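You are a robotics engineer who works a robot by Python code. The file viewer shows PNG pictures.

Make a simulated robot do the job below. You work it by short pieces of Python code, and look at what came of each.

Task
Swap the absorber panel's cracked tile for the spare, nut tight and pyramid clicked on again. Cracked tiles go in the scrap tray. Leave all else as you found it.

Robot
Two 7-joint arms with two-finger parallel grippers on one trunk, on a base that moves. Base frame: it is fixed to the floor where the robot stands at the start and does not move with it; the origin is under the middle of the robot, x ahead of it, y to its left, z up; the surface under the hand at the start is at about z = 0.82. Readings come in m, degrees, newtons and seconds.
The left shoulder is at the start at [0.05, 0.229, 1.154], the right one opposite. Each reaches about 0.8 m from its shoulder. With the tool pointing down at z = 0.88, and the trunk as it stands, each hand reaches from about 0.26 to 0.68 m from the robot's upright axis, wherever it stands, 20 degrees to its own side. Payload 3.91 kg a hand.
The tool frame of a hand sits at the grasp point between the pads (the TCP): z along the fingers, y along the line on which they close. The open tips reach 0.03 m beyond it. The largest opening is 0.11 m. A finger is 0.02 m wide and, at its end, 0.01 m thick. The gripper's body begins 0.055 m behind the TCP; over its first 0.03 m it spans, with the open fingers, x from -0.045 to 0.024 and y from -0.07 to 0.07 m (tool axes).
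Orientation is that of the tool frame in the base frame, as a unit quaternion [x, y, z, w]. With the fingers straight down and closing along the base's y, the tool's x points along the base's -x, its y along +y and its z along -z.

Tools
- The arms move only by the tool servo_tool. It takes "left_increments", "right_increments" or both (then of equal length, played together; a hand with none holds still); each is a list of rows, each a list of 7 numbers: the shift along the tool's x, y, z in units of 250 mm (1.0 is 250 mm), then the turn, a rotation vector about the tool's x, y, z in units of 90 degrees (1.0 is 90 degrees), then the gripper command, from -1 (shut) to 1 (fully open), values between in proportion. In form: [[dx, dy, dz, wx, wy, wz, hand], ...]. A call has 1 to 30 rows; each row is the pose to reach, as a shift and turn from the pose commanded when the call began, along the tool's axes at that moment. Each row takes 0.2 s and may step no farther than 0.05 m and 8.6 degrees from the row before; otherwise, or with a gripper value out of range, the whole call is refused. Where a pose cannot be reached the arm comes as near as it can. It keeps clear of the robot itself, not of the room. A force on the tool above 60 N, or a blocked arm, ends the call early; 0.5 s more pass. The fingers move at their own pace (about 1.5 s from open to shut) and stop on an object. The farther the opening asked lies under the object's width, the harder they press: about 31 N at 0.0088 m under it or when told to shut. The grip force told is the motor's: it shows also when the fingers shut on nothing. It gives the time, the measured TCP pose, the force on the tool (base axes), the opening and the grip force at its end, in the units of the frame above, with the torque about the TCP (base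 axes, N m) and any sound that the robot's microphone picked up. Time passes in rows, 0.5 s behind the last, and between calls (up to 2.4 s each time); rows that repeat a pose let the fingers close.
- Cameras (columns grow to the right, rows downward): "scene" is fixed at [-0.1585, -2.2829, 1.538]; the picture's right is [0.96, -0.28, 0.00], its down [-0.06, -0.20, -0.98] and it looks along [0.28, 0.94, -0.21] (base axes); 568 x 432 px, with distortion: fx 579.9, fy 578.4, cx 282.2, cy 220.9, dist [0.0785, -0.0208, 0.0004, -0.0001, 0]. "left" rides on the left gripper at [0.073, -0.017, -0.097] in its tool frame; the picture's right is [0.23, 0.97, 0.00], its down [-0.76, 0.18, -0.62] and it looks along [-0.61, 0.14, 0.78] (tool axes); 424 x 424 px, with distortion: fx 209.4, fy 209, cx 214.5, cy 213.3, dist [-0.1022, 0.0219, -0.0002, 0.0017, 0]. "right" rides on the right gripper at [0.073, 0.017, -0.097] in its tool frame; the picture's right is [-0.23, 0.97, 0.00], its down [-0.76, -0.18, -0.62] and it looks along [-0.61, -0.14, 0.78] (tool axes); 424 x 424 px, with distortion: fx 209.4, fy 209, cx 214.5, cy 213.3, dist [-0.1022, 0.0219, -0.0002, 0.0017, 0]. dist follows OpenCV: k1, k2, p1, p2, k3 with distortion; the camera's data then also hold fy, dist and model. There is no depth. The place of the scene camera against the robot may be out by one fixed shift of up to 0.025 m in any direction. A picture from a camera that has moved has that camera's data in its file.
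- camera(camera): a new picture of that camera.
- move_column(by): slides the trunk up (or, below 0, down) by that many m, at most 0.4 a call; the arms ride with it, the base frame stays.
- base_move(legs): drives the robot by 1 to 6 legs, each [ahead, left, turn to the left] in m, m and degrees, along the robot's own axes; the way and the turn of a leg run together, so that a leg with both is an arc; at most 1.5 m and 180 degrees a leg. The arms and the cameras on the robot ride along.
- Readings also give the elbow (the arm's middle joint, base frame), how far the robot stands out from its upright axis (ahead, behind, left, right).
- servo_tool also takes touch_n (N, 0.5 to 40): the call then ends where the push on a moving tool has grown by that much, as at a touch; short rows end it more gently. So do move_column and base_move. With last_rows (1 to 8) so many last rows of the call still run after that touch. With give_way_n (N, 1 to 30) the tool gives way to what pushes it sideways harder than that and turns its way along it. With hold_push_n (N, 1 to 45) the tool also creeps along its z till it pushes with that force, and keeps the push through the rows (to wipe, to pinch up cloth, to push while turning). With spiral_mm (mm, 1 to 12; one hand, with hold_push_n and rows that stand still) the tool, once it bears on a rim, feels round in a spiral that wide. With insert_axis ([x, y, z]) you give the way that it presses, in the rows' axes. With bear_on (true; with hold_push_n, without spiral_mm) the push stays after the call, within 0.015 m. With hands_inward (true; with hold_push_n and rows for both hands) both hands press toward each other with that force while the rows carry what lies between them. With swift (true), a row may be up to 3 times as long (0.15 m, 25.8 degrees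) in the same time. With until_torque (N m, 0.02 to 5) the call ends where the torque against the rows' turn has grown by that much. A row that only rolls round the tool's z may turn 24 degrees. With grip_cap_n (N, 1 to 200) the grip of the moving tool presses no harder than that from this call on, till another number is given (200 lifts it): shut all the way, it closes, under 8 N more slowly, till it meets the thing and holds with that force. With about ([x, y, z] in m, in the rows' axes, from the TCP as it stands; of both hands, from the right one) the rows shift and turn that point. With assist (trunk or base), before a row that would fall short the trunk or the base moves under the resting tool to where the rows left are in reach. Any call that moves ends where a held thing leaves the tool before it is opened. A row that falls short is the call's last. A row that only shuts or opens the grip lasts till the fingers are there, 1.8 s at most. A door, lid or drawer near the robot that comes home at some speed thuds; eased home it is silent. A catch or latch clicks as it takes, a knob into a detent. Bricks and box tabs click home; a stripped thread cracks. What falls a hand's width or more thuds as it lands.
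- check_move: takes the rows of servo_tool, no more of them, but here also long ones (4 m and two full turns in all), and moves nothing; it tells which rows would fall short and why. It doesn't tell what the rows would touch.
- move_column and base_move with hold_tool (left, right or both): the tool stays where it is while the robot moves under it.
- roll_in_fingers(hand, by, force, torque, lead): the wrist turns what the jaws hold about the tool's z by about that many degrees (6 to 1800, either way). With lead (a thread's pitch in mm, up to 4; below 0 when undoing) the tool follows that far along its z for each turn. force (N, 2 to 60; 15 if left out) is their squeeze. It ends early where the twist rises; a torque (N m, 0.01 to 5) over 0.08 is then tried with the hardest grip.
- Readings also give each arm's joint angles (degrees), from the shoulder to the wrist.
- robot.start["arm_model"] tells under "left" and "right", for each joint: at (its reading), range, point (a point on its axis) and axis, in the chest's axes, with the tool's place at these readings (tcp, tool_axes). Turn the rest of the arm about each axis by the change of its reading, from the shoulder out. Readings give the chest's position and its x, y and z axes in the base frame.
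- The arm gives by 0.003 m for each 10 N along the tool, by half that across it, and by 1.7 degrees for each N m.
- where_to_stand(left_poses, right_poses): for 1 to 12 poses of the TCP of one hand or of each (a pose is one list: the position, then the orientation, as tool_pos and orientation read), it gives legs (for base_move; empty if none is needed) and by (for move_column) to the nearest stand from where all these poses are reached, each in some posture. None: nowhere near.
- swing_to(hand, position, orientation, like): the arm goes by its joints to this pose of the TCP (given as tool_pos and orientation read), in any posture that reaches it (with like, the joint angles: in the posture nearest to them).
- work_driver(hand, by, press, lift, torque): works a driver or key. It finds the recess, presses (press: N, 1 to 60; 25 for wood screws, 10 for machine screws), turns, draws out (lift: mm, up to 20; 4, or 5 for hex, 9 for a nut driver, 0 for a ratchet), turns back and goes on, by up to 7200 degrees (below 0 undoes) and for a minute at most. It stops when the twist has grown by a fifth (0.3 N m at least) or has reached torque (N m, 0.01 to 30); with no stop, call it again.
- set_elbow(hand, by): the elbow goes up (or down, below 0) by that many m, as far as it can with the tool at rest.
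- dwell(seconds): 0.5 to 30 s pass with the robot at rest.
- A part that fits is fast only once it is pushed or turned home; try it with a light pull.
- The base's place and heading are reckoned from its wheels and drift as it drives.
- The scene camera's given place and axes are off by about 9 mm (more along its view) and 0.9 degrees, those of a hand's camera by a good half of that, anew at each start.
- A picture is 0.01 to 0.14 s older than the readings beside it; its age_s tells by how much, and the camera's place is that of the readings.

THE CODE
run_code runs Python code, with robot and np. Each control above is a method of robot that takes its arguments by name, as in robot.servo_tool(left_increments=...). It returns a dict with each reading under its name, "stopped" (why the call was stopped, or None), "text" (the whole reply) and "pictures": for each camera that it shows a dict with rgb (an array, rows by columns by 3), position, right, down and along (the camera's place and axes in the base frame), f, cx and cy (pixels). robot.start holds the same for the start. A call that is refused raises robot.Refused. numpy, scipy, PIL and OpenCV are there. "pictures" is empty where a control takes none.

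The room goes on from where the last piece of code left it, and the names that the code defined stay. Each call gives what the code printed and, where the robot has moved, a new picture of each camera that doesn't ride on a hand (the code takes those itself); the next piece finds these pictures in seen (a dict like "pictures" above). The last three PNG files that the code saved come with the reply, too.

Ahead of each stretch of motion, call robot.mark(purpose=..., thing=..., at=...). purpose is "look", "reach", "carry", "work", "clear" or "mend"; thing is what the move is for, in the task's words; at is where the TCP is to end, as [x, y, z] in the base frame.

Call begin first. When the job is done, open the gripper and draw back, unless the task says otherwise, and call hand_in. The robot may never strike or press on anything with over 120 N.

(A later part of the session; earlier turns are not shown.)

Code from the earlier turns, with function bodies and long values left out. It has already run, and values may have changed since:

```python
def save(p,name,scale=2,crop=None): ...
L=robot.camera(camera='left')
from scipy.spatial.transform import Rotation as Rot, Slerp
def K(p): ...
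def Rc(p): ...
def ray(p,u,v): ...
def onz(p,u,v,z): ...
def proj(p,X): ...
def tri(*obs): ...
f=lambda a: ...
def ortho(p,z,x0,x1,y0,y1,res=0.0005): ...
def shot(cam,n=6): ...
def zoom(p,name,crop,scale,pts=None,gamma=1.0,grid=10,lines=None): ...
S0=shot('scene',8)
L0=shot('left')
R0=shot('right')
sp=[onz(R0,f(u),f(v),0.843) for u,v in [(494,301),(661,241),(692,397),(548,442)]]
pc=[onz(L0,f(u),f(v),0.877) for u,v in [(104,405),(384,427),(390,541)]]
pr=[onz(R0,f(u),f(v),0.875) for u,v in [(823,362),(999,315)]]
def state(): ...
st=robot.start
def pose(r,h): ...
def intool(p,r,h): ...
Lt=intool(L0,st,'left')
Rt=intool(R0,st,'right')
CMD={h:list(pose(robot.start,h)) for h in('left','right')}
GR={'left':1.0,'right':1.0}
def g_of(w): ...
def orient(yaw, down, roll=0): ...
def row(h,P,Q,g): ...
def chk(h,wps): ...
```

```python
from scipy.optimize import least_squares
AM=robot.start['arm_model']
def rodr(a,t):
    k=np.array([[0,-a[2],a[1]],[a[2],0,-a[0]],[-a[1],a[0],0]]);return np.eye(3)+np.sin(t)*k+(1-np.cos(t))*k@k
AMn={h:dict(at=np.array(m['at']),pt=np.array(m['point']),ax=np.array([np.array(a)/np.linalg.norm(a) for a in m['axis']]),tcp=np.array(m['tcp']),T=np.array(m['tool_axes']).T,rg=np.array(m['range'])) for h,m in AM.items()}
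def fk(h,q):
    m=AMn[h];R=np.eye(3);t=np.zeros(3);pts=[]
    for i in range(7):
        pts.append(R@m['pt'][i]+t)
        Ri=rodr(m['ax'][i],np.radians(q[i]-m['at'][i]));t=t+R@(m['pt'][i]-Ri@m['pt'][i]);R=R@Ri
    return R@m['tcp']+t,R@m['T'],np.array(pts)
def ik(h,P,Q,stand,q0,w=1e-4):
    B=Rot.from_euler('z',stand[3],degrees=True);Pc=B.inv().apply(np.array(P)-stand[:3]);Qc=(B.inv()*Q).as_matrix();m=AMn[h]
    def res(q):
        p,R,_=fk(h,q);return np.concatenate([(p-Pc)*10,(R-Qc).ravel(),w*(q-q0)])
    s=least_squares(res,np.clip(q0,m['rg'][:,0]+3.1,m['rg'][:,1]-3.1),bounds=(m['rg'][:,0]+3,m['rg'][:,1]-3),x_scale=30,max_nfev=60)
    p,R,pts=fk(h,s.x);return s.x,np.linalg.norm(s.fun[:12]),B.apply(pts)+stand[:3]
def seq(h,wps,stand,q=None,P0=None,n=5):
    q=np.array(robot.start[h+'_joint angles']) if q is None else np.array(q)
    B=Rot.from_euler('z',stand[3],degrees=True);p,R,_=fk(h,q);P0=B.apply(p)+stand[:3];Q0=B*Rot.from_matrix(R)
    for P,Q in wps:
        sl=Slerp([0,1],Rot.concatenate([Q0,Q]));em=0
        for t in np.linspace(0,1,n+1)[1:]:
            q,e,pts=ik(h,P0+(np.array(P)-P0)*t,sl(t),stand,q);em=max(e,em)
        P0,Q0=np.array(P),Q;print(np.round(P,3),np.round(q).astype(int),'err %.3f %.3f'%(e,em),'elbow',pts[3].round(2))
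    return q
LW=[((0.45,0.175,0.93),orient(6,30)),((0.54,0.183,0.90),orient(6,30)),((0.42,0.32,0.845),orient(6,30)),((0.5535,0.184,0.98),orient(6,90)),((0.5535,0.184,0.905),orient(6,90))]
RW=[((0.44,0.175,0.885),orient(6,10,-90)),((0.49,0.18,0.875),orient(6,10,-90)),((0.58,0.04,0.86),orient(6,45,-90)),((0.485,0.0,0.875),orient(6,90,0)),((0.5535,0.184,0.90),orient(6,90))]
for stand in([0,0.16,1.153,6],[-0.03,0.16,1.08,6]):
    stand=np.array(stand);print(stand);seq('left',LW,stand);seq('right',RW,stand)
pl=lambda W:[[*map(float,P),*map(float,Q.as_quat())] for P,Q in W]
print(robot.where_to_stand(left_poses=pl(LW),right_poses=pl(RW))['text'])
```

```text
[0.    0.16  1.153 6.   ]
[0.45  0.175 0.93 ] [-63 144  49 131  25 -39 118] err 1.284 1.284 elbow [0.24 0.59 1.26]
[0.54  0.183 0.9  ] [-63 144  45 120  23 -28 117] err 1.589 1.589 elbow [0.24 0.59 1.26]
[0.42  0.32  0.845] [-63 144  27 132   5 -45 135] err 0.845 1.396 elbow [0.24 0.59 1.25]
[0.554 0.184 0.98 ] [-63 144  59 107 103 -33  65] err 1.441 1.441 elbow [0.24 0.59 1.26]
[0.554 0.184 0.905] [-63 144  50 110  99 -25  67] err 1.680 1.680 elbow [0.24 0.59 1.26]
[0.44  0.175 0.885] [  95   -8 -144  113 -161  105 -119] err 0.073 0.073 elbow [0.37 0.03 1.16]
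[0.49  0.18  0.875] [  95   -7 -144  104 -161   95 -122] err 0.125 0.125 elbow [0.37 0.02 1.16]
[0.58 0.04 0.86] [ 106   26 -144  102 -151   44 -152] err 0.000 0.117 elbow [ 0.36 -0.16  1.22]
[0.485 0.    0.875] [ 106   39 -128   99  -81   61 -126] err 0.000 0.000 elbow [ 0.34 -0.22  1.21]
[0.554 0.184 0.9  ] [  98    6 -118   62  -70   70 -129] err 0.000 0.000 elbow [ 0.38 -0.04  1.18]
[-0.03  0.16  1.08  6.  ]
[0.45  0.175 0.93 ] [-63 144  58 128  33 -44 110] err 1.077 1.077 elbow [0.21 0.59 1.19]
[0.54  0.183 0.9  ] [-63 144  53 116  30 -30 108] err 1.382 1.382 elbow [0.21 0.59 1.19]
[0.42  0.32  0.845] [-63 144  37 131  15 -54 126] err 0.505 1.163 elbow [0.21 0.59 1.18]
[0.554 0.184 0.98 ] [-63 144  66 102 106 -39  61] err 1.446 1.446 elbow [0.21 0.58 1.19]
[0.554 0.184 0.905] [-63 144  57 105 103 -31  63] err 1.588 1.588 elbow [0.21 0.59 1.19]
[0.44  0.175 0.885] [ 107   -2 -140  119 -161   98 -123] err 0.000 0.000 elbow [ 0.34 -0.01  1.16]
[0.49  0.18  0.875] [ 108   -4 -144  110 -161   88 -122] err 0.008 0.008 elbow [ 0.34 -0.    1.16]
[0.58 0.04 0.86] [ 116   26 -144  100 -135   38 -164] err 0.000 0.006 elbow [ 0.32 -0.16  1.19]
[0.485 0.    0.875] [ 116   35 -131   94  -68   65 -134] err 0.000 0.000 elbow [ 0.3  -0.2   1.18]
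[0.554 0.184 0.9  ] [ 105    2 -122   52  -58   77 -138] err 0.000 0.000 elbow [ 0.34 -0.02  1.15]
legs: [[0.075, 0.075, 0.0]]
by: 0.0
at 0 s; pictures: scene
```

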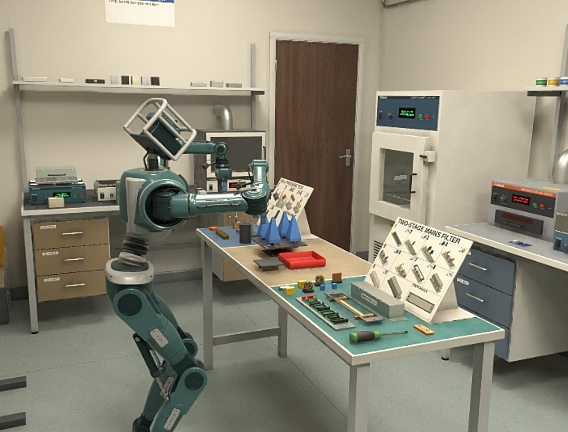

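```python
def ik2(h,P,Q,stand,q0,q2):
    B=Rot.from_euler('z',stand[3],degrees=True);Pc=B.inv().apply(np.array(P)-stand[:3]);Qc=(B.inv()*Q).as_matrix();m=AMn[h]
    def res(q):
        p,R,_=fk(h,q);return np.concatenate([(p-Pc)*10,(R-Qc).ravel(),[1e-3*(_[3][2]+stand[2]-q2)*100]])
    s=least_squares(res,np.clip(q0,m['rg'][:,0]+3.1,m['rg'][:,1]-3.1),bounds=(m['rg'][:,0]+3,m['rg'][:,1]-3),x_scale=30,max_nfev=60)
    p,R,pts=fk(h,s.x);return s.x,np.linalg.norm(s.fun[:12]),B.apply(pts)+stand[:3]
rng=np.random.default_rng(0)
def sols(h,P,Q,stand,ez=(0.95,1.03,1.1)):
    for z in ez:
        out=[]
        for i in range(8):
            m=AMn[h];q0=rng.uniform(m['rg'][:,0],m['rg'][:,1])*0.7;q0[:4]=[40,30,0,90]
            q,e,pts=ik2(h,P,Q,stand,q0,z)
            if e<2e-3 and not any(np.abs(q-o).max()<8 for o in out): out.append(q);print('   ',np.round(q).astype(int),pts[3].round(2))
stand=np.array([0.0,0.14,1.153,6])
for h,P,Q,n in[('left',(0.54,0.183,0.90),orient(6,30),'pyr'),('left',(0.54,0.183,0.90),orient(6,30,180),'pyr cam up'),('left',(0.5535,0.184,0.905),orient(6,90),'nut'),('right',(0.49,0.18,0.875),orient(6,10,-90),'tile'),('right',(0.5535,0.184,0.905),orient(6,90),'nut'),('right',(0.54,0.183,0.90),orient(6,30),'pyr')]:
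    print(h,n);sols(h,P,Q,stand)
```

```text
left pyr
    [  13  -20  -28   96  142   62 -153] [0.12 0.27 0.88]
    [  84    9 -113   96 -161   79  -70] [0.33 0.44 1.11]
    [ 37   6 -59  96 -17 -80  61] [0.22 0.41 0.91]
    [ 13 -20 -28  96 -38 -62  27] [0.12 0.27 0.88]
    [ 48  11 -71  96  -8 -82  72] [0.25 0.44 0.95]
    [ 13 -20 -28  96 -38 -62  27] [0.12 0.27 0.88]
    [ 40   8 -63  96 -14 -81  64] [0.23 0.42 0.92]
    [ 63  13 -89  96   3 -83  88] [0.29 0.45 1.02]
    [  13  -20  -28   96  142   62 -153] [0.12 0.27 0.88]
    [ 57  13 -82  96  -1 -83  82] [0.28 0.45 0.99]
    [ 13 -20 -28  96 -38 -62  27] [0.12 0.27 0.88]
    [  13  -20  -28   96  142   62 -153] [0.12 0.27 0.88]
    [  84    9 -113   96 -161   79  -70] [0.33 0.44 1.11]
    [  81   11 -109   96   17  -80  107] [0.32 0.44 1.1 ]
    [ 41   8 -63  96 -14 -81  65] [0.23 0.42 0.93]
left pyr cam up
    [  48   11  -71   96   -8  -82 -108] [0.25 0.44 0.95]
    [  84    9 -113   96 -161   79  110] [0.33 0.44 1.11]
    [ 13 -20 -28  96 142  62  27] [0.12 0.27 0.88]
    [ 66  13 -92  96   5 -83 -89] [0.3  0.45 1.03]
    [  42    9  -65   96  -13  -81 -113] [0.24 0.42 0.93]
    [  84    9 -113   96 -161   79  110] [0.33 0.44 1.11]
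    [ 13 -20 -28  96 142  62  27] [0.12 0.27 0.88]
left nut
    [  57  -16  -25   53   14 -110   32] [0.29 0.31 1.01]
    [  56  -20  -18   53    4 -111   28] [0.29 0.29 1.01]
    [  59  -13  -32   53   23 -109   36] [0.3  0.32 1.01]
    [  64   -8  -46   53   39 -105   42] [0.31 0.35 1.03]
    [  59  -13  -31   53   21 -109   35] [0.3  0.32 1.01]
    [ 80   0 -82  53  77 -90  52] [0.33 0.39 1.1 ]
    [ 75  -1 -72  53  67 -95  51] [0.33 0.38 1.08]
    [  63   -9  -43   53   36 -106   41] [0.31 0.34 1.03]
right tile
    [ -8 -20 -25 102 116  29 131] [0.04 0.03 0.87]
    [ 38  18 -81 102 -39 -80  -3] [ 0.27 -0.14  0.92]
    [ -8 -20 -25 102 -64 -29 -49] [0.04 0.03 0.87]
    [  57   17 -102  102  -26  -90   13] [ 0.33 -0.13  0.98]
    [ -8 -20 -25 102 -64 -29 -49] [0.04 0.03 0.87]
    [ -8 -20 -25 102 116  29 131] [0.04 0.03 0.87]
    [ -8 -20 -25 102 -64 -29 -49] [0.04 0.03 0.87]
    [  55   18 -100  102  -27  -90   11] [ 0.33 -0.13  0.98]
right nut
    [  56  -10  -30   58   21 -112   33] [0.33 0.01 1.  ]
    [  60   -5  -40   58 -146  109 -141] [ 0.34 -0.01  1.01]
    [  69    2  -62   58   58 -100   48] [ 0.37 -0.05  1.05]
    [  64   -1  -51   58   46 -105   44] [ 0.35 -0.03  1.03]
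    [  64   -1  -51   58 -134  105 -136] [ 0.35 -0.03  1.03]
    [ 80   6 -83  58  78 -90  52] [ 0.38 -0.06  1.1 ]
    [ 72   4 -68  58  64 -97  50] [ 0.37 -0.05  1.07]
    [  80    6  -83   58 -102   90 -128] [ 0.38 -0.06  1.1 ]
right pyr
    [  11  -20  -24  100  144   61 -159] [0.13 0.04 0.87]
    [ 11 -20 -24 100 -36 -61  21] [0.13 0.04 0.87]
    [ 47  15 -70 100  -7 -81  72] [ 0.3  -0.12  0.95]
    [ 46  15 -69 100  -8 -81  71] [ 0.3  -0.12  0.95]
    [ 11 -20 -24 100 -36 -61  21] [0.13 0.04 0.87]
    [  87   13 -116  100 -161   77  -68] [ 0.38 -0.1   1.13]
    [  80   16 -108  100   15  -79  105] [ 0.38 -0.12  1.1 ]
    [ 70  18 -97 100   8 -81  95] [ 0.36 -0.13  1.05]
    [  11  -20  -24  100  144   61 -159] [0.13 0.04 0.87]
    [ 11 -20 -24 100 -36 -61  21] [0.13 0.04 0.87]
    [  87   13 -116  100 -161   77  -68] [ 0.38 -0.1   1.13]
at 0 s; pictures: none, as the robot has not moved
```

```python
for dy in(0.13,0.16):
    off=np.array([0,dy,0])
    LW=[((0.45,0.175,0.93),orient(6,30)),((0.54,0.183,0.90),orient(6,30)),((0.54,0.183,0.95),orient(6,30)),((0.44,0.175,0.95),orient(6,30))]
    RW=[((0.44,0.175,0.885),orient(6,10,-90)),((0.49,0.18,0.875),orient(6,10,-90)),((0.49,0.18,0.93),orient(6,10,-90)),((0.58,0.04,0.86),orient(6,45,-90)),((0.485,0.0,0.875),orient(6,90,0)),((0.5535,0.184,0.90),orient(6,90)),((0.5535,0.184,0.90),orient(126,90)),((0.5535,0.184,0.90),orient(-40,90)),((0.5535,0.184,0.97),orient(6,90))]
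    print(dy,robot.where_to_stand(left_poses=pl([(P-off,Q) for P,Q in LW]),right_poses=pl([(P-off,Q) for P,Q in RW]))['text'])
    chk('right',[(np.array(P)-off,Q) for P,Q in[((0.53,0.17,1.0),orient(6,90)),((0.5535,0.184,0.90),orient(6,90)),((0.5535,0.184,0.90),orient(66,90)),((0.5535,0.184,0.90),orient(126,90)),((0.5535,0.184,0.90),orient(6,90)),((0.5535,0.184,0.90),orient(-40,90))]])
stand=np.array([0,0.15,1.153,0])
P,Q=np.array([0.42,0.19,0.96]),orient(6,35)
q,e,pts=ik('left',P,Q,stand,np.array([55,13,-85,110,0,-85,80.]));print(q.round(),e,pts[3])
q0=np.array(robot.start['left_joint angles'])
for t in np.linspace(0,1,9):
    p,R,pts=fk('left',q0+(q-q0)*t);print((p+stand[:3]).round(2),R[:,2].round(2),(pts[3]+stand[:3]).round(2))
seq('right',[((0.53,0.17,1.0),orient(6,90)),((0.5535,0.184,0.90),orient(6,90)),((0.5535,0.184,0.90),orient(66,90))],stand)
```

```text
0.13 legs: [[0.075, 0.075, 0.0]]
by: 0.0
right hand would fall short: row 3, 4, 5 (row 3: joint 7 at its end (1 is at the shoulder); short by 0.0 m and 22.0 degrees; another posture of the arm reaches the last pose; with assist the robot looks for a place from which the rows are in reach)
0.16 legs: [[0.075, 0.075, 0.0]]
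by: 0.0
right hand would fall short: row 3, 4, 5 (row 3: joint 7 at its end (1 is at the shoulder); short by 0.0 m and 20.0 degrees; another posture of the arm reaches the last pose; with assist the robot looks for a place from which the rows are in reach)
[  64.   20.  -86.  127.   11. -112.   93.] 8.820398663301176e-05 [0.3194 0.4661 1.0252]
[0.37 0.57 1.1 ] [-0.  0. -1.] [0.09 0.66 1.29]
[0.35 0.61 1.04] [-0.04  0.03 -1.  ] [0.07 0.68 1.23]
[0.34 0.61 0.97] [-0.08  0.06 -1.  ] [0.07 0.69 1.16]
[0.35 0.58 0.91] [-0.08  0.1  -0.99] [0.09 0.68 1.1 ]
[0.37 0.52 0.87] [-0.02  0.16 -0.99] [0.12 0.66 1.05]
[0.4  0.45 0.86] [ 0.11  0.22 -0.97] [0.17 0.63 1.01]
[0.42 0.36 0.88] [ 0.33  0.25 -0.91] [0.23 0.58 1.  ]
[0.43 0.27 0.91] [ 0.58  0.21 -0.79] [0.28 0.53 1.  ]
[0.42 0.19 0.96] [ 0.81  0.09 -0.57] [0.32 0.47 1.03]
[0.53 0.17 1.  ] [  89    3  -80   63  -96   98 -127] err 0.000 0.000 elbow [ 0.36 -0.08  1.15]
[0.554 0.184 0.9  ] [  81   -3  -85   49 -101   88 -134] err 0.000 0.000 elbow [ 0.35 -0.04  1.1 ]
[0.554 0.184 0.9  ] [  93    1 -109   68  -90   70 -169] err 0.381 0.381 elbow [ 0.36 -0.07  1.16]
at 0 s; pictures: scene
```

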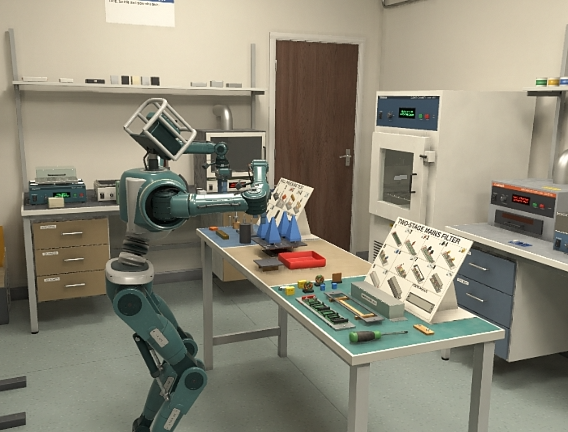

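```python
def reach(h,P,Q,off):
    r=robot.where_to_stand(**{h+'_poses':pl([(np.array(P)-off,Q)])});return r['text'].replace('\n',' ')
for off in([0,0.10,0],[0,0.15,0],[0,0.15,-0.08]):
    off=np.array(off);print(off)
    for P,Q in LW: print(' L',P,reach('left',P,Q,off))
    for P,Q in RW: print(' R',P,reach('right',P,Q,off))
def jac(h,q):
    p,R,_=fk(h,q);J=[]
    for i in range(7):
        d=np.zeros(7);d[i]=1e-3;p2,R2,_=fk(h,q+d);J.append(np.concatenate([p2-p,Rot.from_matrix(R2@R.T).as_rotvec()])/1e-3)
    return np.array(J).T
def selfmo(h,q,sg,n=100):
    q=np.array(q,float);v=None
    for i in range(n):
        nv=np.linalg.svd(jac(h,q))[2][-1]
        nv=nv*(sg if v is None else np.sign(nv@v));v=nv;q+=3*nv
        if i%10==9: print('   ',q.round(),fk(h,q)[2][3].round(2))
for sg in(1,-1): print(sg);selfmo('left',robot.start['left_joint angles'],sg)
```

```text
[0.  0.1 0. ]
 L (0.45, 0.175, 0.93) legs: [] by: 0.0
 L (0.54, 0.183, 0.9) legs: [] by: 0.0
 L (0.54, 0.183, 0.95) legs: [] by: 0.0
 L (0.44, 0.175, 0.95) legs: [] by: 0.0
 R (0.44, 0.175, 0.885) legs: [] by: 0.0
 R (0.49, 0.18, 0.875) legs: [] by: 0.0
 R (0.49, 0.18, 0.93) legs: [] by: 0.0
 R (0.58, 0.04, 0.86) legs: [] by: 0.0
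 R (0.485, 0.0, 0.875) legs: [] by: 0.0
 R (0.5535, 0.184, 0.9) legs: [[0.15, 0.0, 0.0]] by: 0.0
 R (0.5535, 0.184, 0.9) legs: [[0.15, 0.0, 0.0]] by: 0.0
 R (0.5535, 0.184, 0.9) legs: [[0.15, 0.0, 0.0]] by: 0.0
 R (0.5535, 0.184, 0.97) legs: [[0.075, 0.075, 0.0]] by: 0.0
[0.   0.15 0.  ]
 L (0.45, 0.175, 0.93) legs: [] by: 0.0
 L (0.54, 0.183, 0.9) legs: [] by: 0.0
 L (0.54, 0.183, 0.95) legs: [] by: 0.1
 L (0.44, 0.175, 0.95) legs: [] by: 0.0
 R (0.44, 0.175, 0.885) legs: [] by: 0.0
 R (0.49, 0.18, 0.875) legs: [] by: 0.0
 R (0.49, 0.18, 0.93) legs: [] by: 0.0
 R (0.58, 0.04, 0.86) legs: [] by: 0.0
 R (0.485, 0.0, 0.875) legs: [] by: 0.0
 R (0.5535, 0.184, 0.9) legs: [[0.075, 0.075, 0.0]] by: 0.0
 R (0.5535, 0.184, 0.9) legs: [[0.075, 0.075, 0.0]] by: 0.0
 R (0.5535, 0.184, 0.9) legs: [[0.075, 0.075, 0.0]] by: 0.0
 R (0.5535, 0.184, 0.97) legs: [[0.075, 0.075, 0.0]] by: 0.0
[ 0.    0.15 -0.08]
 L (0.45, 0.175, 0.93) legs: [] by: 0.0
 L (0.54, 0.183, 0.9) legs: [] by: 0.1
 L (0.54, 0.183, 0.95) legs: [] by: 0.1
 L (0.44, 0.175, 0.95) legs: [] by: 0.0
 R (0.44, 0.175, 0.885) legs: [] by: 0.0
 R (0.49, 0.18, 0.875) legs: [] by: 0.0
 R (0.49, 0.18, 0.93) legs: [] by: 0.0
 R (0.58, 0.04, 0.86) legs: [] by: 0.0
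 R (0.485, 0.0, 0.875) legs: [] by: 0.0
 R (0.5535, 0.184, 0.9) legs: [[0.075, 0.075, 0.0]] by: 0.0
 R (0.5535, 0.184, 0.9) legs: [[0.075, 0.075, 0.0]] by: 0.0
 R (0.5535, 0.184, 0.9) legs: [[0.075, 0.075, 0.0]] by: 0.0
 R (0.5535, 0.184, 0.97) legs: [[0.075, 0.075, 0.0]] by: 0.0
1
    [ -21.  106.   36.  106.  108. -100.   25.] [0.1  0.52 0.08]
    [ -39.  101.   58.  106.  104. -106.   27.] [0.11 0.53 0.05]
    [ -58.  100.   81.  106.  102. -109.   28.] [0.11 0.53 0.04]
    [ -78.  100.  103.  106.   99. -113.   29.] [0.12 0.53 0.02]
    [ -97.  102.  125.  106.   97. -117.   29.] [0.13 0.53 0.  ]
    [-115.  106.  147.  106.   92. -123.   30.] [ 0.14  0.52 -0.03]
    [-128.  116.  168.  106.   84. -134.   30.] [ 0.17  0.51 -0.07]
    [-131.  130.  182.  106.   69. -149.   24.] [ 0.21  0.47 -0.12]
    [-129.  142.  190.  106.   48. -159.   11.] [ 0.25  0.42 -0.14]
    [-128.  149.  194.  106.   26. -164.   -7.] [ 0.27  0.39 -0.14]
-1
    [ -4. 131.  -0. 106. 129. -76.  13.] [0.08 0.46 0.2 ]
    [ -6. 146. -11. 106. 144. -65.   0.] [0.09 0.4  0.25]
    [-10. 160. -21. 106. 162. -58. -15.] [0.12 0.34 0.28]
    [-16. 172. -30. 106. 182. -56. -31.] [0.15 0.28 0.29]
    [-23. 183. -40. 106. 200. -58. -47.] [0.19 0.22 0.28]
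    [-33. 193. -52. 106. 218. -65. -61.] [0.23 0.18 0.25]
    [-46. 200. -67. 106. 233. -75. -73.] [0.27 0.14 0.2 ]
    [-61. 204. -84. 106. 245. -88. -80.] [0.31 0.12 0.14]
    [ -77.  204. -102.  106.  255. -102.  -86.] [0.33 0.12 0.07]
    [ -92.  198. -119.  106.  265. -117.  -89.] [0.35 0.15 0.  ]
at 0 s; pictures: scene
```

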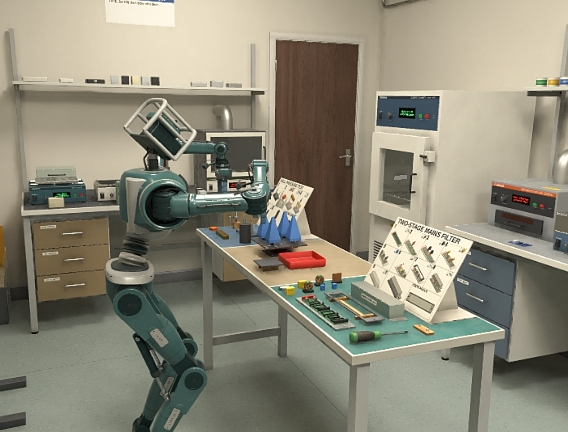

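```python
def reachS(h,W,s):
    B=Rot.from_euler('z',s[3],degrees=True)
    out=''
    for P,Q in W:
        r=robot.where_to_stand(**{h+'_poses':pl([(B.inv().apply(np.array(P)-np.array(s[:3])),B.inv()*Q)])})
        out+='o' if (r.get('legs')==[] and abs(r.get('by') or 0)<1e-6) else 'X'
    return out
LW=[((0.46,0.175,0.92),orient(6,25)),((0.54,0.183,0.90),orient(6,25)),((0.54,0.183,0.94),orient(6,25)),((0.54,0.183,0.90),orient(6,40)),((0.54,0.183,0.94),orient(6,40)),((0.5535,0.184,0.90),orient(6,90)),((0.5535,0.184,0.97),orient(6,90))]
RW=[((0.44,0.175,0.885),orient(6,10,-90)),((0.49,0.18,0.875),orient(6,10,-90)),((0.49,0.18,0.93),orient(6,10,-90)),((0.5535,0.184,0.90),orient(6,90)),((0.5535,0.184,0.97),orient(6,90))]
import time
t=time.time()
for s in[(0,0.18,0,0),(0,0.21,0,0),(0.04,0.15,0,0),(0.04,0.18,0,0),(0.04,0.15,0.05,0),(0.07,0.14,0.05,0),(0.04,0.12,0,6),(0.04,0.12,0.05,6)]:
    print(s,reachS('left',LW,s),reachS('right',RW,s),round(time.time()-t))
```

```text
(0, 0.18, 0, 0) oooooXX oooXX 1
(0, 0.21, 0, 0) oooooXX oooXX 3
(0.04, 0.15, 0, 0) oooooXX oooXX 4
(0.04, 0.18, 0, 0) oooooXX oooXX 5
(0.04, 0.15, 0.05, 0) oooooXX oooXX 7
(0.07, 0.14, 0.05, 0) oooooXX oooXX 8
(0.04, 0.12, 0, 6) oooooXX oooXX 9
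(0.04, 0.12, 0.05, 6) oooooXX oooXX 11
at 0 s; pictures: scene
```

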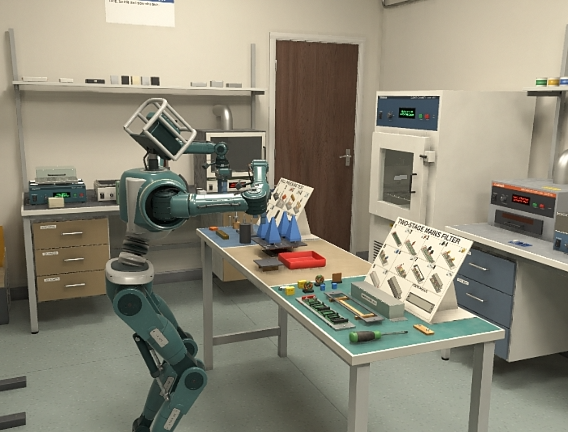

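```python
def okc(h,W):
    r=robot.check_move(**{h+'_increments':[row(h,w[0],w[1],GR[h]) for w in W]});return r['text']
ys=(-0.15,-0.1,-0.06,-0.03,0,0.03,0.06,0.09,0.12)
print(ys)
for x in(0.45,0.48,0.51,0.55,0.58):
    print(x,reachS('right',[((x,y,0.9),orient(6,90)) for y in ys],(0,0,0,0)),''.join('X' if 'short' in okc('right',[((x,y,1.0),orient(6,90)),((x,y,0.9),orient(6,90))]) else 'o' for y in ys))
print(okc('right',[((.55,0,1.0),orient(6,90)),((.55,0,0.9),orient(6,90))]))
print(okc('right',[((.55,0.12,1.0),orient(6,90)),((.55,0.12,0.9),orient(6,90))]))
```

```text
(-0.15, -0.1, -0.06, -0.03, 0, 0.03, 0.06, 0.09, 0.12)
0.45 ooooooXXX ooooooooo
0.48 oooooXXXX ooooooooo
0.51 oooXXXXXX ooooooooo
0.55 XXXXXXXXX ooooooooX
0.58 XXXXXXXXX oooooooXX
every row is in reach
right hand would fall short: row 1, 2 (row 1: joint 2 at its end (1 is at the shoulder); short by 0.006 m and 0.0 degrees; no clear posture reaches the last pose from here; it does with the base 0.1 m ahead and 0.0 to the left; it does with the tool turned by [12.0, -9.0, 0.0] degrees about the base axes; with assist the robot looks for a place from which the rows are in reach)
at 0 s; pictures: scene
```

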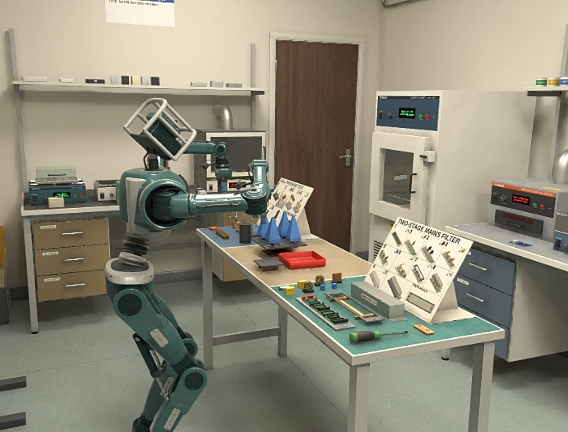

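```python
stand=np.array([0,0.16,1.153,0])
q0=np.array(robot.start['left_joint angles'])
for P,Q in[((0.45,0.22,1.02),orient(0,45)),((0.46,0.26,1.06),orient(0,45)),((0.46,0.3,1.08),orient(0,45)),((0.44,0.24,1.0),orient(0,35))]:
  for ez in(0.95,1.0,1.05,1.1):
    q,e,pts=ik2('left',P,Q,stand,np.array([55,23,-75,125,10,-85,80.]),ez)
    path=np.array([fk('left',q0+(q-q0)*t)[0]+stand[:3] for t in np.linspace(0,1,21)])
    print(P,q.round(),round(e,4),pts[3].round(2),path[path[:,2].argmin()].round(3))
```

```text
(0.45, 0.22, 1.02) [  60.   21.  -61.  126.   25. -112.   70.] 0.0003 [0.31 0.49 1.01] [0.412 0.485 0.914]
(0.45, 0.22, 1.02) [  60.   21.  -61.  126.   25. -112.   70.] 0.0001 [0.31 0.49 1.01] [0.412 0.485 0.914]
(0.45, 0.22, 1.02) [  68.   25.  -68.  126.   32. -108.   78.] 0.0 [0.32 0.5  1.05] [0.414 0.478 0.923]
(0.45, 0.22, 1.02) [  78.   28.  -79.  126.   39. -102.   87.] 0.0 [0.33 0.52 1.1 ] [0.419 0.465 0.934]
(0.46, 0.26, 1.06) [  64.   28.  -55.  127.   34. -112.   67.] 0.0004 [0.31 0.52 1.04] [0.416 0.498 0.955]
(0.46, 0.26, 1.06) [  64.   28.  -55.  127.   34. -112.   67.] 0.0002 [0.31 0.52 1.04] [0.416 0.498 0.955]
(0.46, 0.26, 1.06) [  66.   29.  -57.  127.   36. -111.   69.] 0.0 [0.31 0.52 1.05] [0.416 0.497 0.957]
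(0.46, 0.26, 1.06) [  77.   34.  -68.  127.   43. -104.   78.] 0.0 [0.31 0.55 1.1 ] [0.407 0.513 0.967]
(0.46, 0.3, 1.08) [  63.   33.  -47.  130.   39. -112.   63.] 0.0004 [0.29 0.55 1.04] [0.411 0.512 0.98 ]
(0.46, 0.3, 1.08) [  63.   33.  -47.  130.   39. -112.   63.] 0.0002 [0.29 0.55 1.05] [0.411 0.512 0.98 ]
(0.46, 0.3, 1.08) [  64.   34.  -49.  130.   40. -111.   64.] 0.0 [0.29 0.55 1.05] [0.411 0.512 0.981]
(0.46, 0.3, 1.08) [  75.   40.  -61.  130.   47. -104.   72.] 0.0 [0.29 0.58 1.1 ] [0.402 0.528 0.99 ]
(0.44, 0.24, 1.0) [  44.   23.  -57.  133.    3. -108.   61.] 0.0 [0.26 0.49 0.95] [0.403 0.505 0.887]
(0.44, 0.24, 1.0) [  56.   28.  -68.  133.   11. -106.   73.] 0.0 [0.29 0.52 1.  ] [0.403 0.502 0.899]
(0.44, 0.24, 1.0) [  67.   31.  -79.  133.   18. -103.   84.] 0.0 [0.3  0.53 1.05] [0.405 0.494 0.908]
(0.44, 0.24, 1.0) [  79.   32.  -89.  133.   24. -100.   94.] 0.0 [0.32 0.54 1.1 ] [0.41  0.48  0.916]
at 0 s; pictures: none, as the robot has not moved
```

```python
def show(r,hs=('left','right')):
    print('t',r['clock'],'stopped',r['stopped'],{k:v for k,v in r.items() if k not in('text','pictures','clock','stopped','chest axes','stands out','trunk travel left (down, up)') and not k.startswith(('left_','right_'))})
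    for h in hs:
        if h+'_tool_pos' in r:
            P,Q=pose(r,h);print(' ',h,P,'dP',(P-CMD[h][0]).round(4),'dR',np.degrees((Q*CMD[h][1].inv()).as_rotvec()).round(1),'F',r[h+'_force'],'T',r[h+'_torque'],'open',r[h+'_opening'],'gf',r[h+'_finger_force'],'q',r[h+'_joint angles'])
robot.mark(purpose='reach',thing='pyramid on the cracked tile',at=[0.54,0.183,0.90])
r=robot.base_move(legs=[[0,0.16,0]],hold_tool='right');show(r)
R1=shot('right');L1=shot('left');r1=r
r=robot.swing_to(hand='left',position=[0.46,0.26,1.06],orientation=list(map(float,orient(0,45).as_quat())),like=[77,34,-68,127,43,-104,78])
CMD['left']=[np.array([0.46,0.26,1.06]),orient(0,45)];show(r);r2=r
L2=shot('left');R2=shot('right')
zoom(L2,'l.png',(0,0,424,300),2.5,grid=20);zoom(R2,'r.png',(0,0,424,300),2.5,grid=20)
```

```text
t 3.8 stopped None {'robot x, y, heading': [0.0049, 0.1646, -0.0], 'chest position': [-0.001, 0.1612, 1.1539]}
  left [0.3747 0.576  1.1032] dP [-0.0012  0.1603  0.0004] dR [0. 0. 0.] F [0.9, 0.5, -0.1] T [-0.03, 0.01, 0.02] open 0.1098 gf 0.2 q [-7.8, 115.6, 15.4, 105.8, 116.2, -89.2, 20.9]
  right [ 0.4405 -0.0296  1.0686] dP [-0.0005  0.0002  0.0001] dR [0. 0. 0.] F [0.2, -0.4, 0.1] T [0.0, 0.0, -0.04] open 0.11 gf 0.0 q [89.1, 43.3, -69.5, 104.3, -85.6, 109.4, -118.3]
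t 7.4 stopped None {'robot x, y, heading': [0.0049, 0.1646, -0.0], 'chest position': [-0.0005, 0.161, 1.1535]}
  left [0.4607 0.2588 1.0606] dP [ 0.0007 -0.0012  0.0006] dR [0.1 0.3 0. ] F [-0.2, 0.3, -0.2] T [0.01, -0.01, -0.04] open 0.1098 gf 0.1 q [77.0, 33.4, -67.8, 127.0, 43.5, -104.1, 77.8]
  right [ 0.4405 -0.03    1.0681] dP [-0.0005 -0.0002 -0.0004] dR [0. 0. 0.] F [0.5, 1.0, 0.9] T [0.01, 0.0, 0.03] open 0.11 gf 0.2 q [89.1, 43.2, -69.5, 104.2, -85.6, 109.4, -118.3]
at 7 s; pictures: scene, l.png, r.png
```

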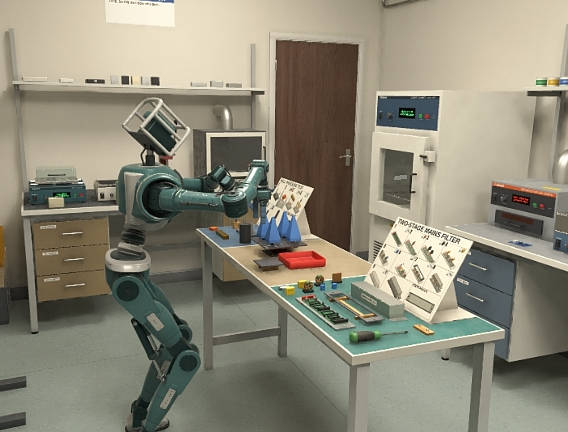

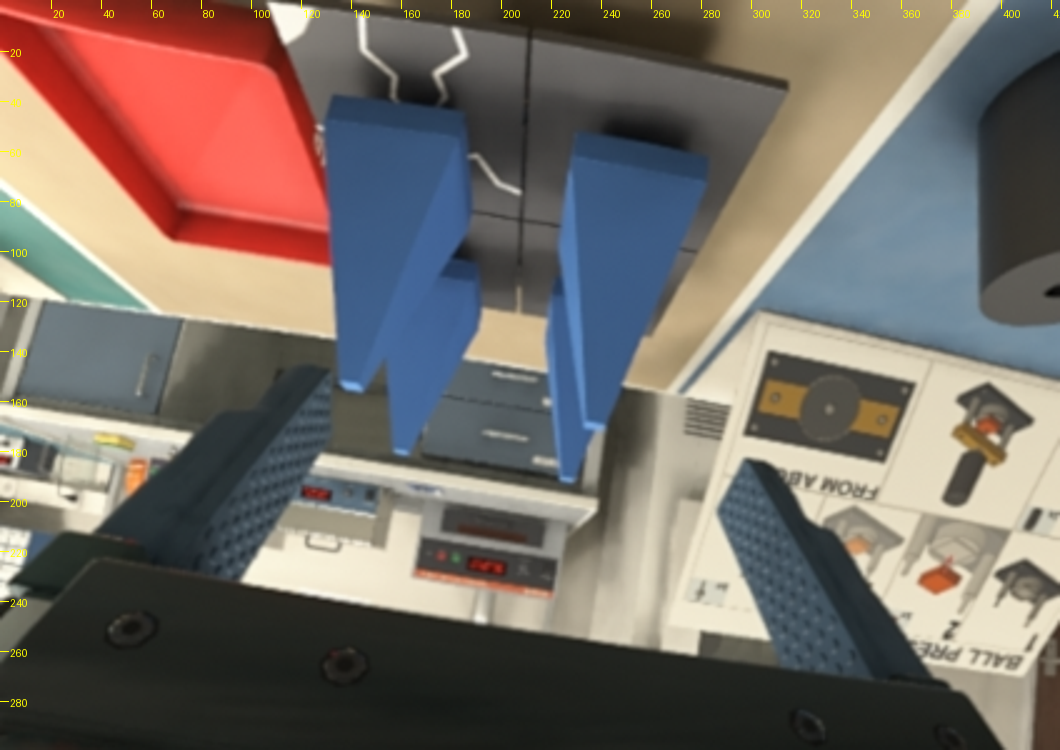

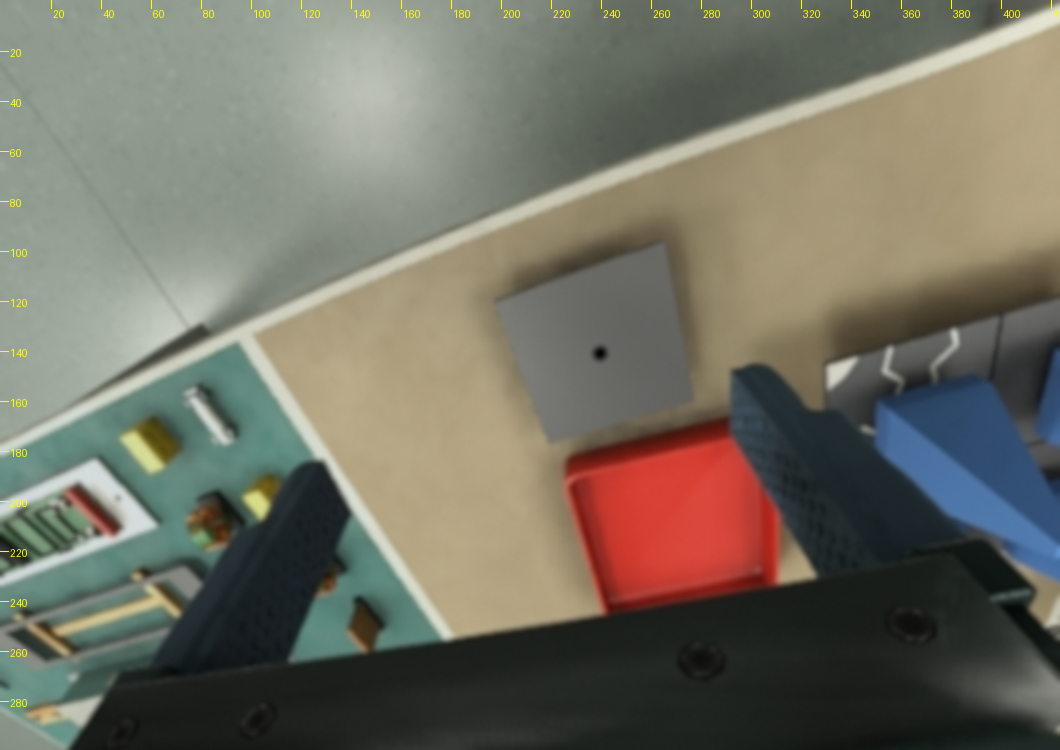

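```python
zoom(L2,'a.png',(100,0,220,130),8,gamma=0.7);zoom(L2,'b.png',(200,0,325,140),8,gamma=0.7);zoom(L1,'c.png',(0,120,200,260),5,gamma=0.8)
```

```text
at 7 s; pictures: a.png, b.png, c.png
```

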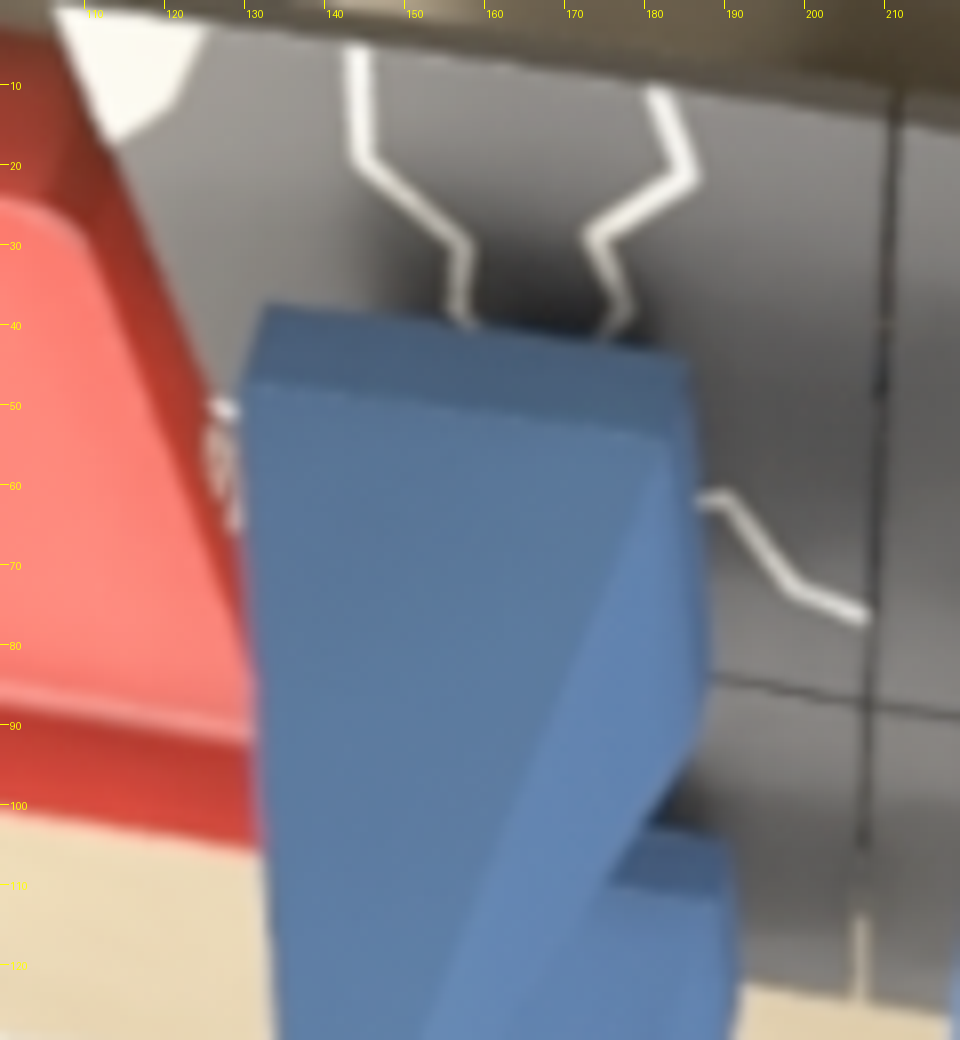

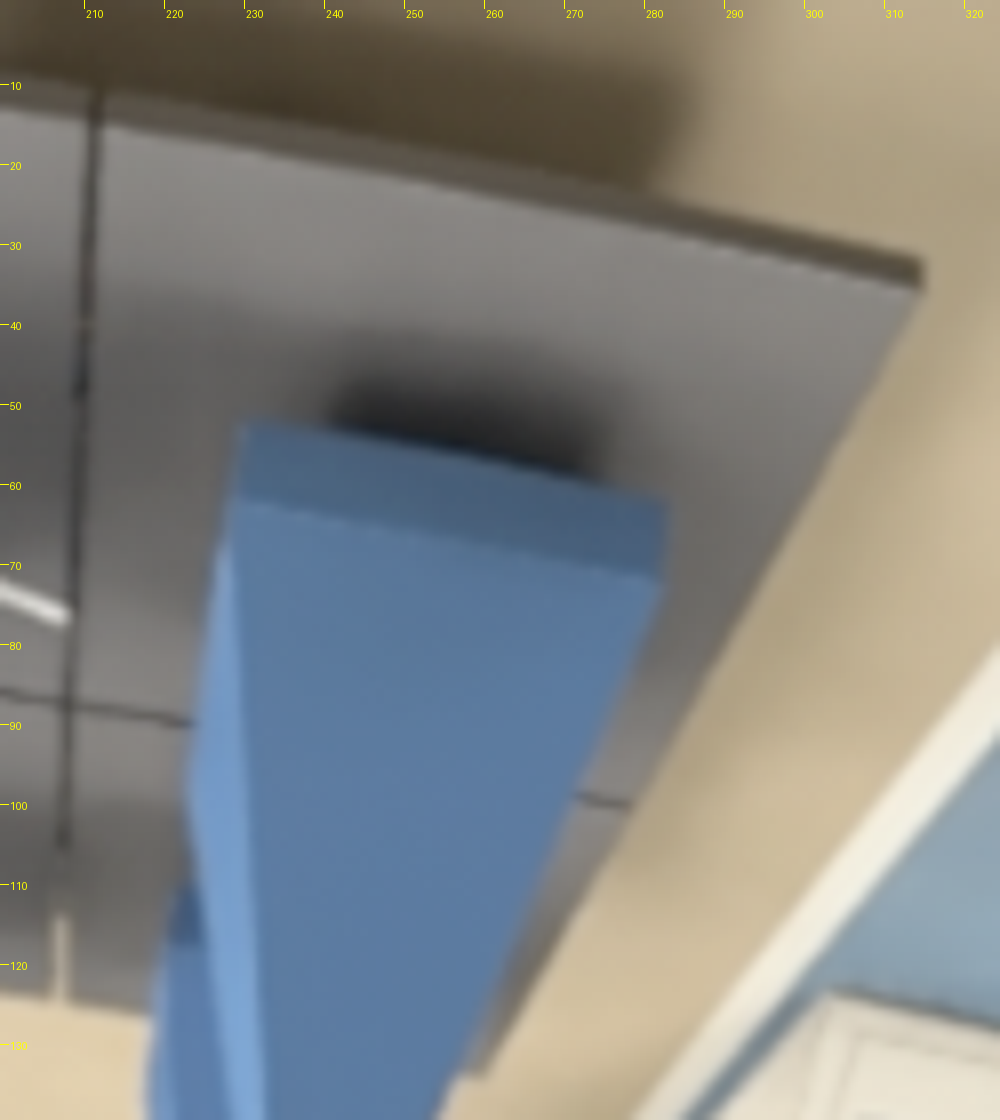

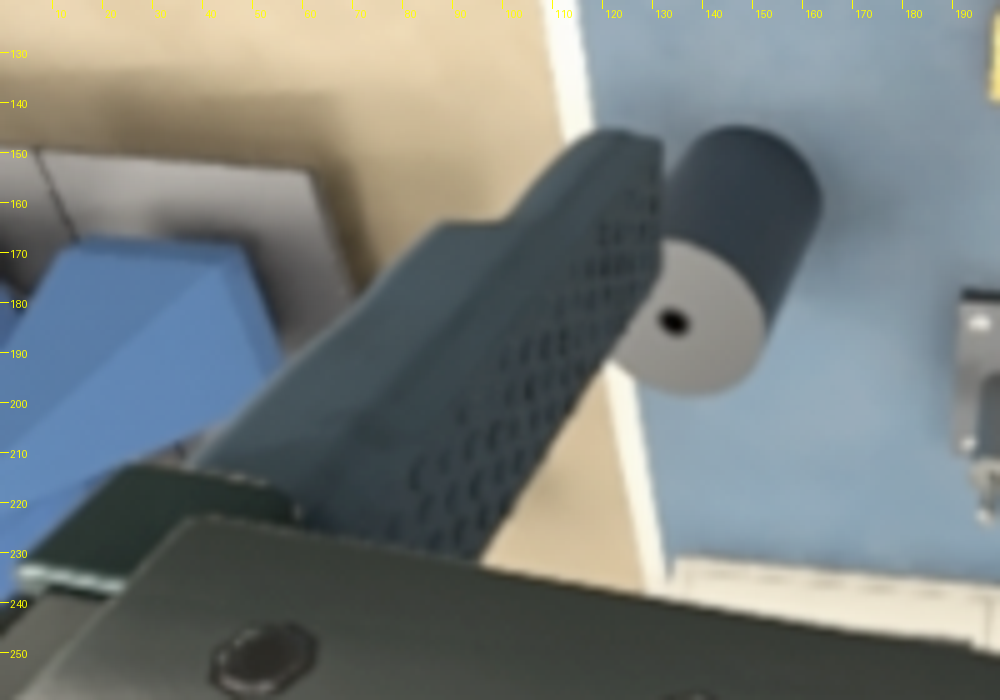

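```python
zoom(L0,'a.png',(0,130,170,250),6,gamma=0.8);zoom(R2,'b.png',(284,105,424,235),8,gamma=0.7);zoom(R2,'c.png',(185,85,325,255),6,gamma=0.8)
```

```text
at 7 s; pictures: a.png, b.png, c.png
```

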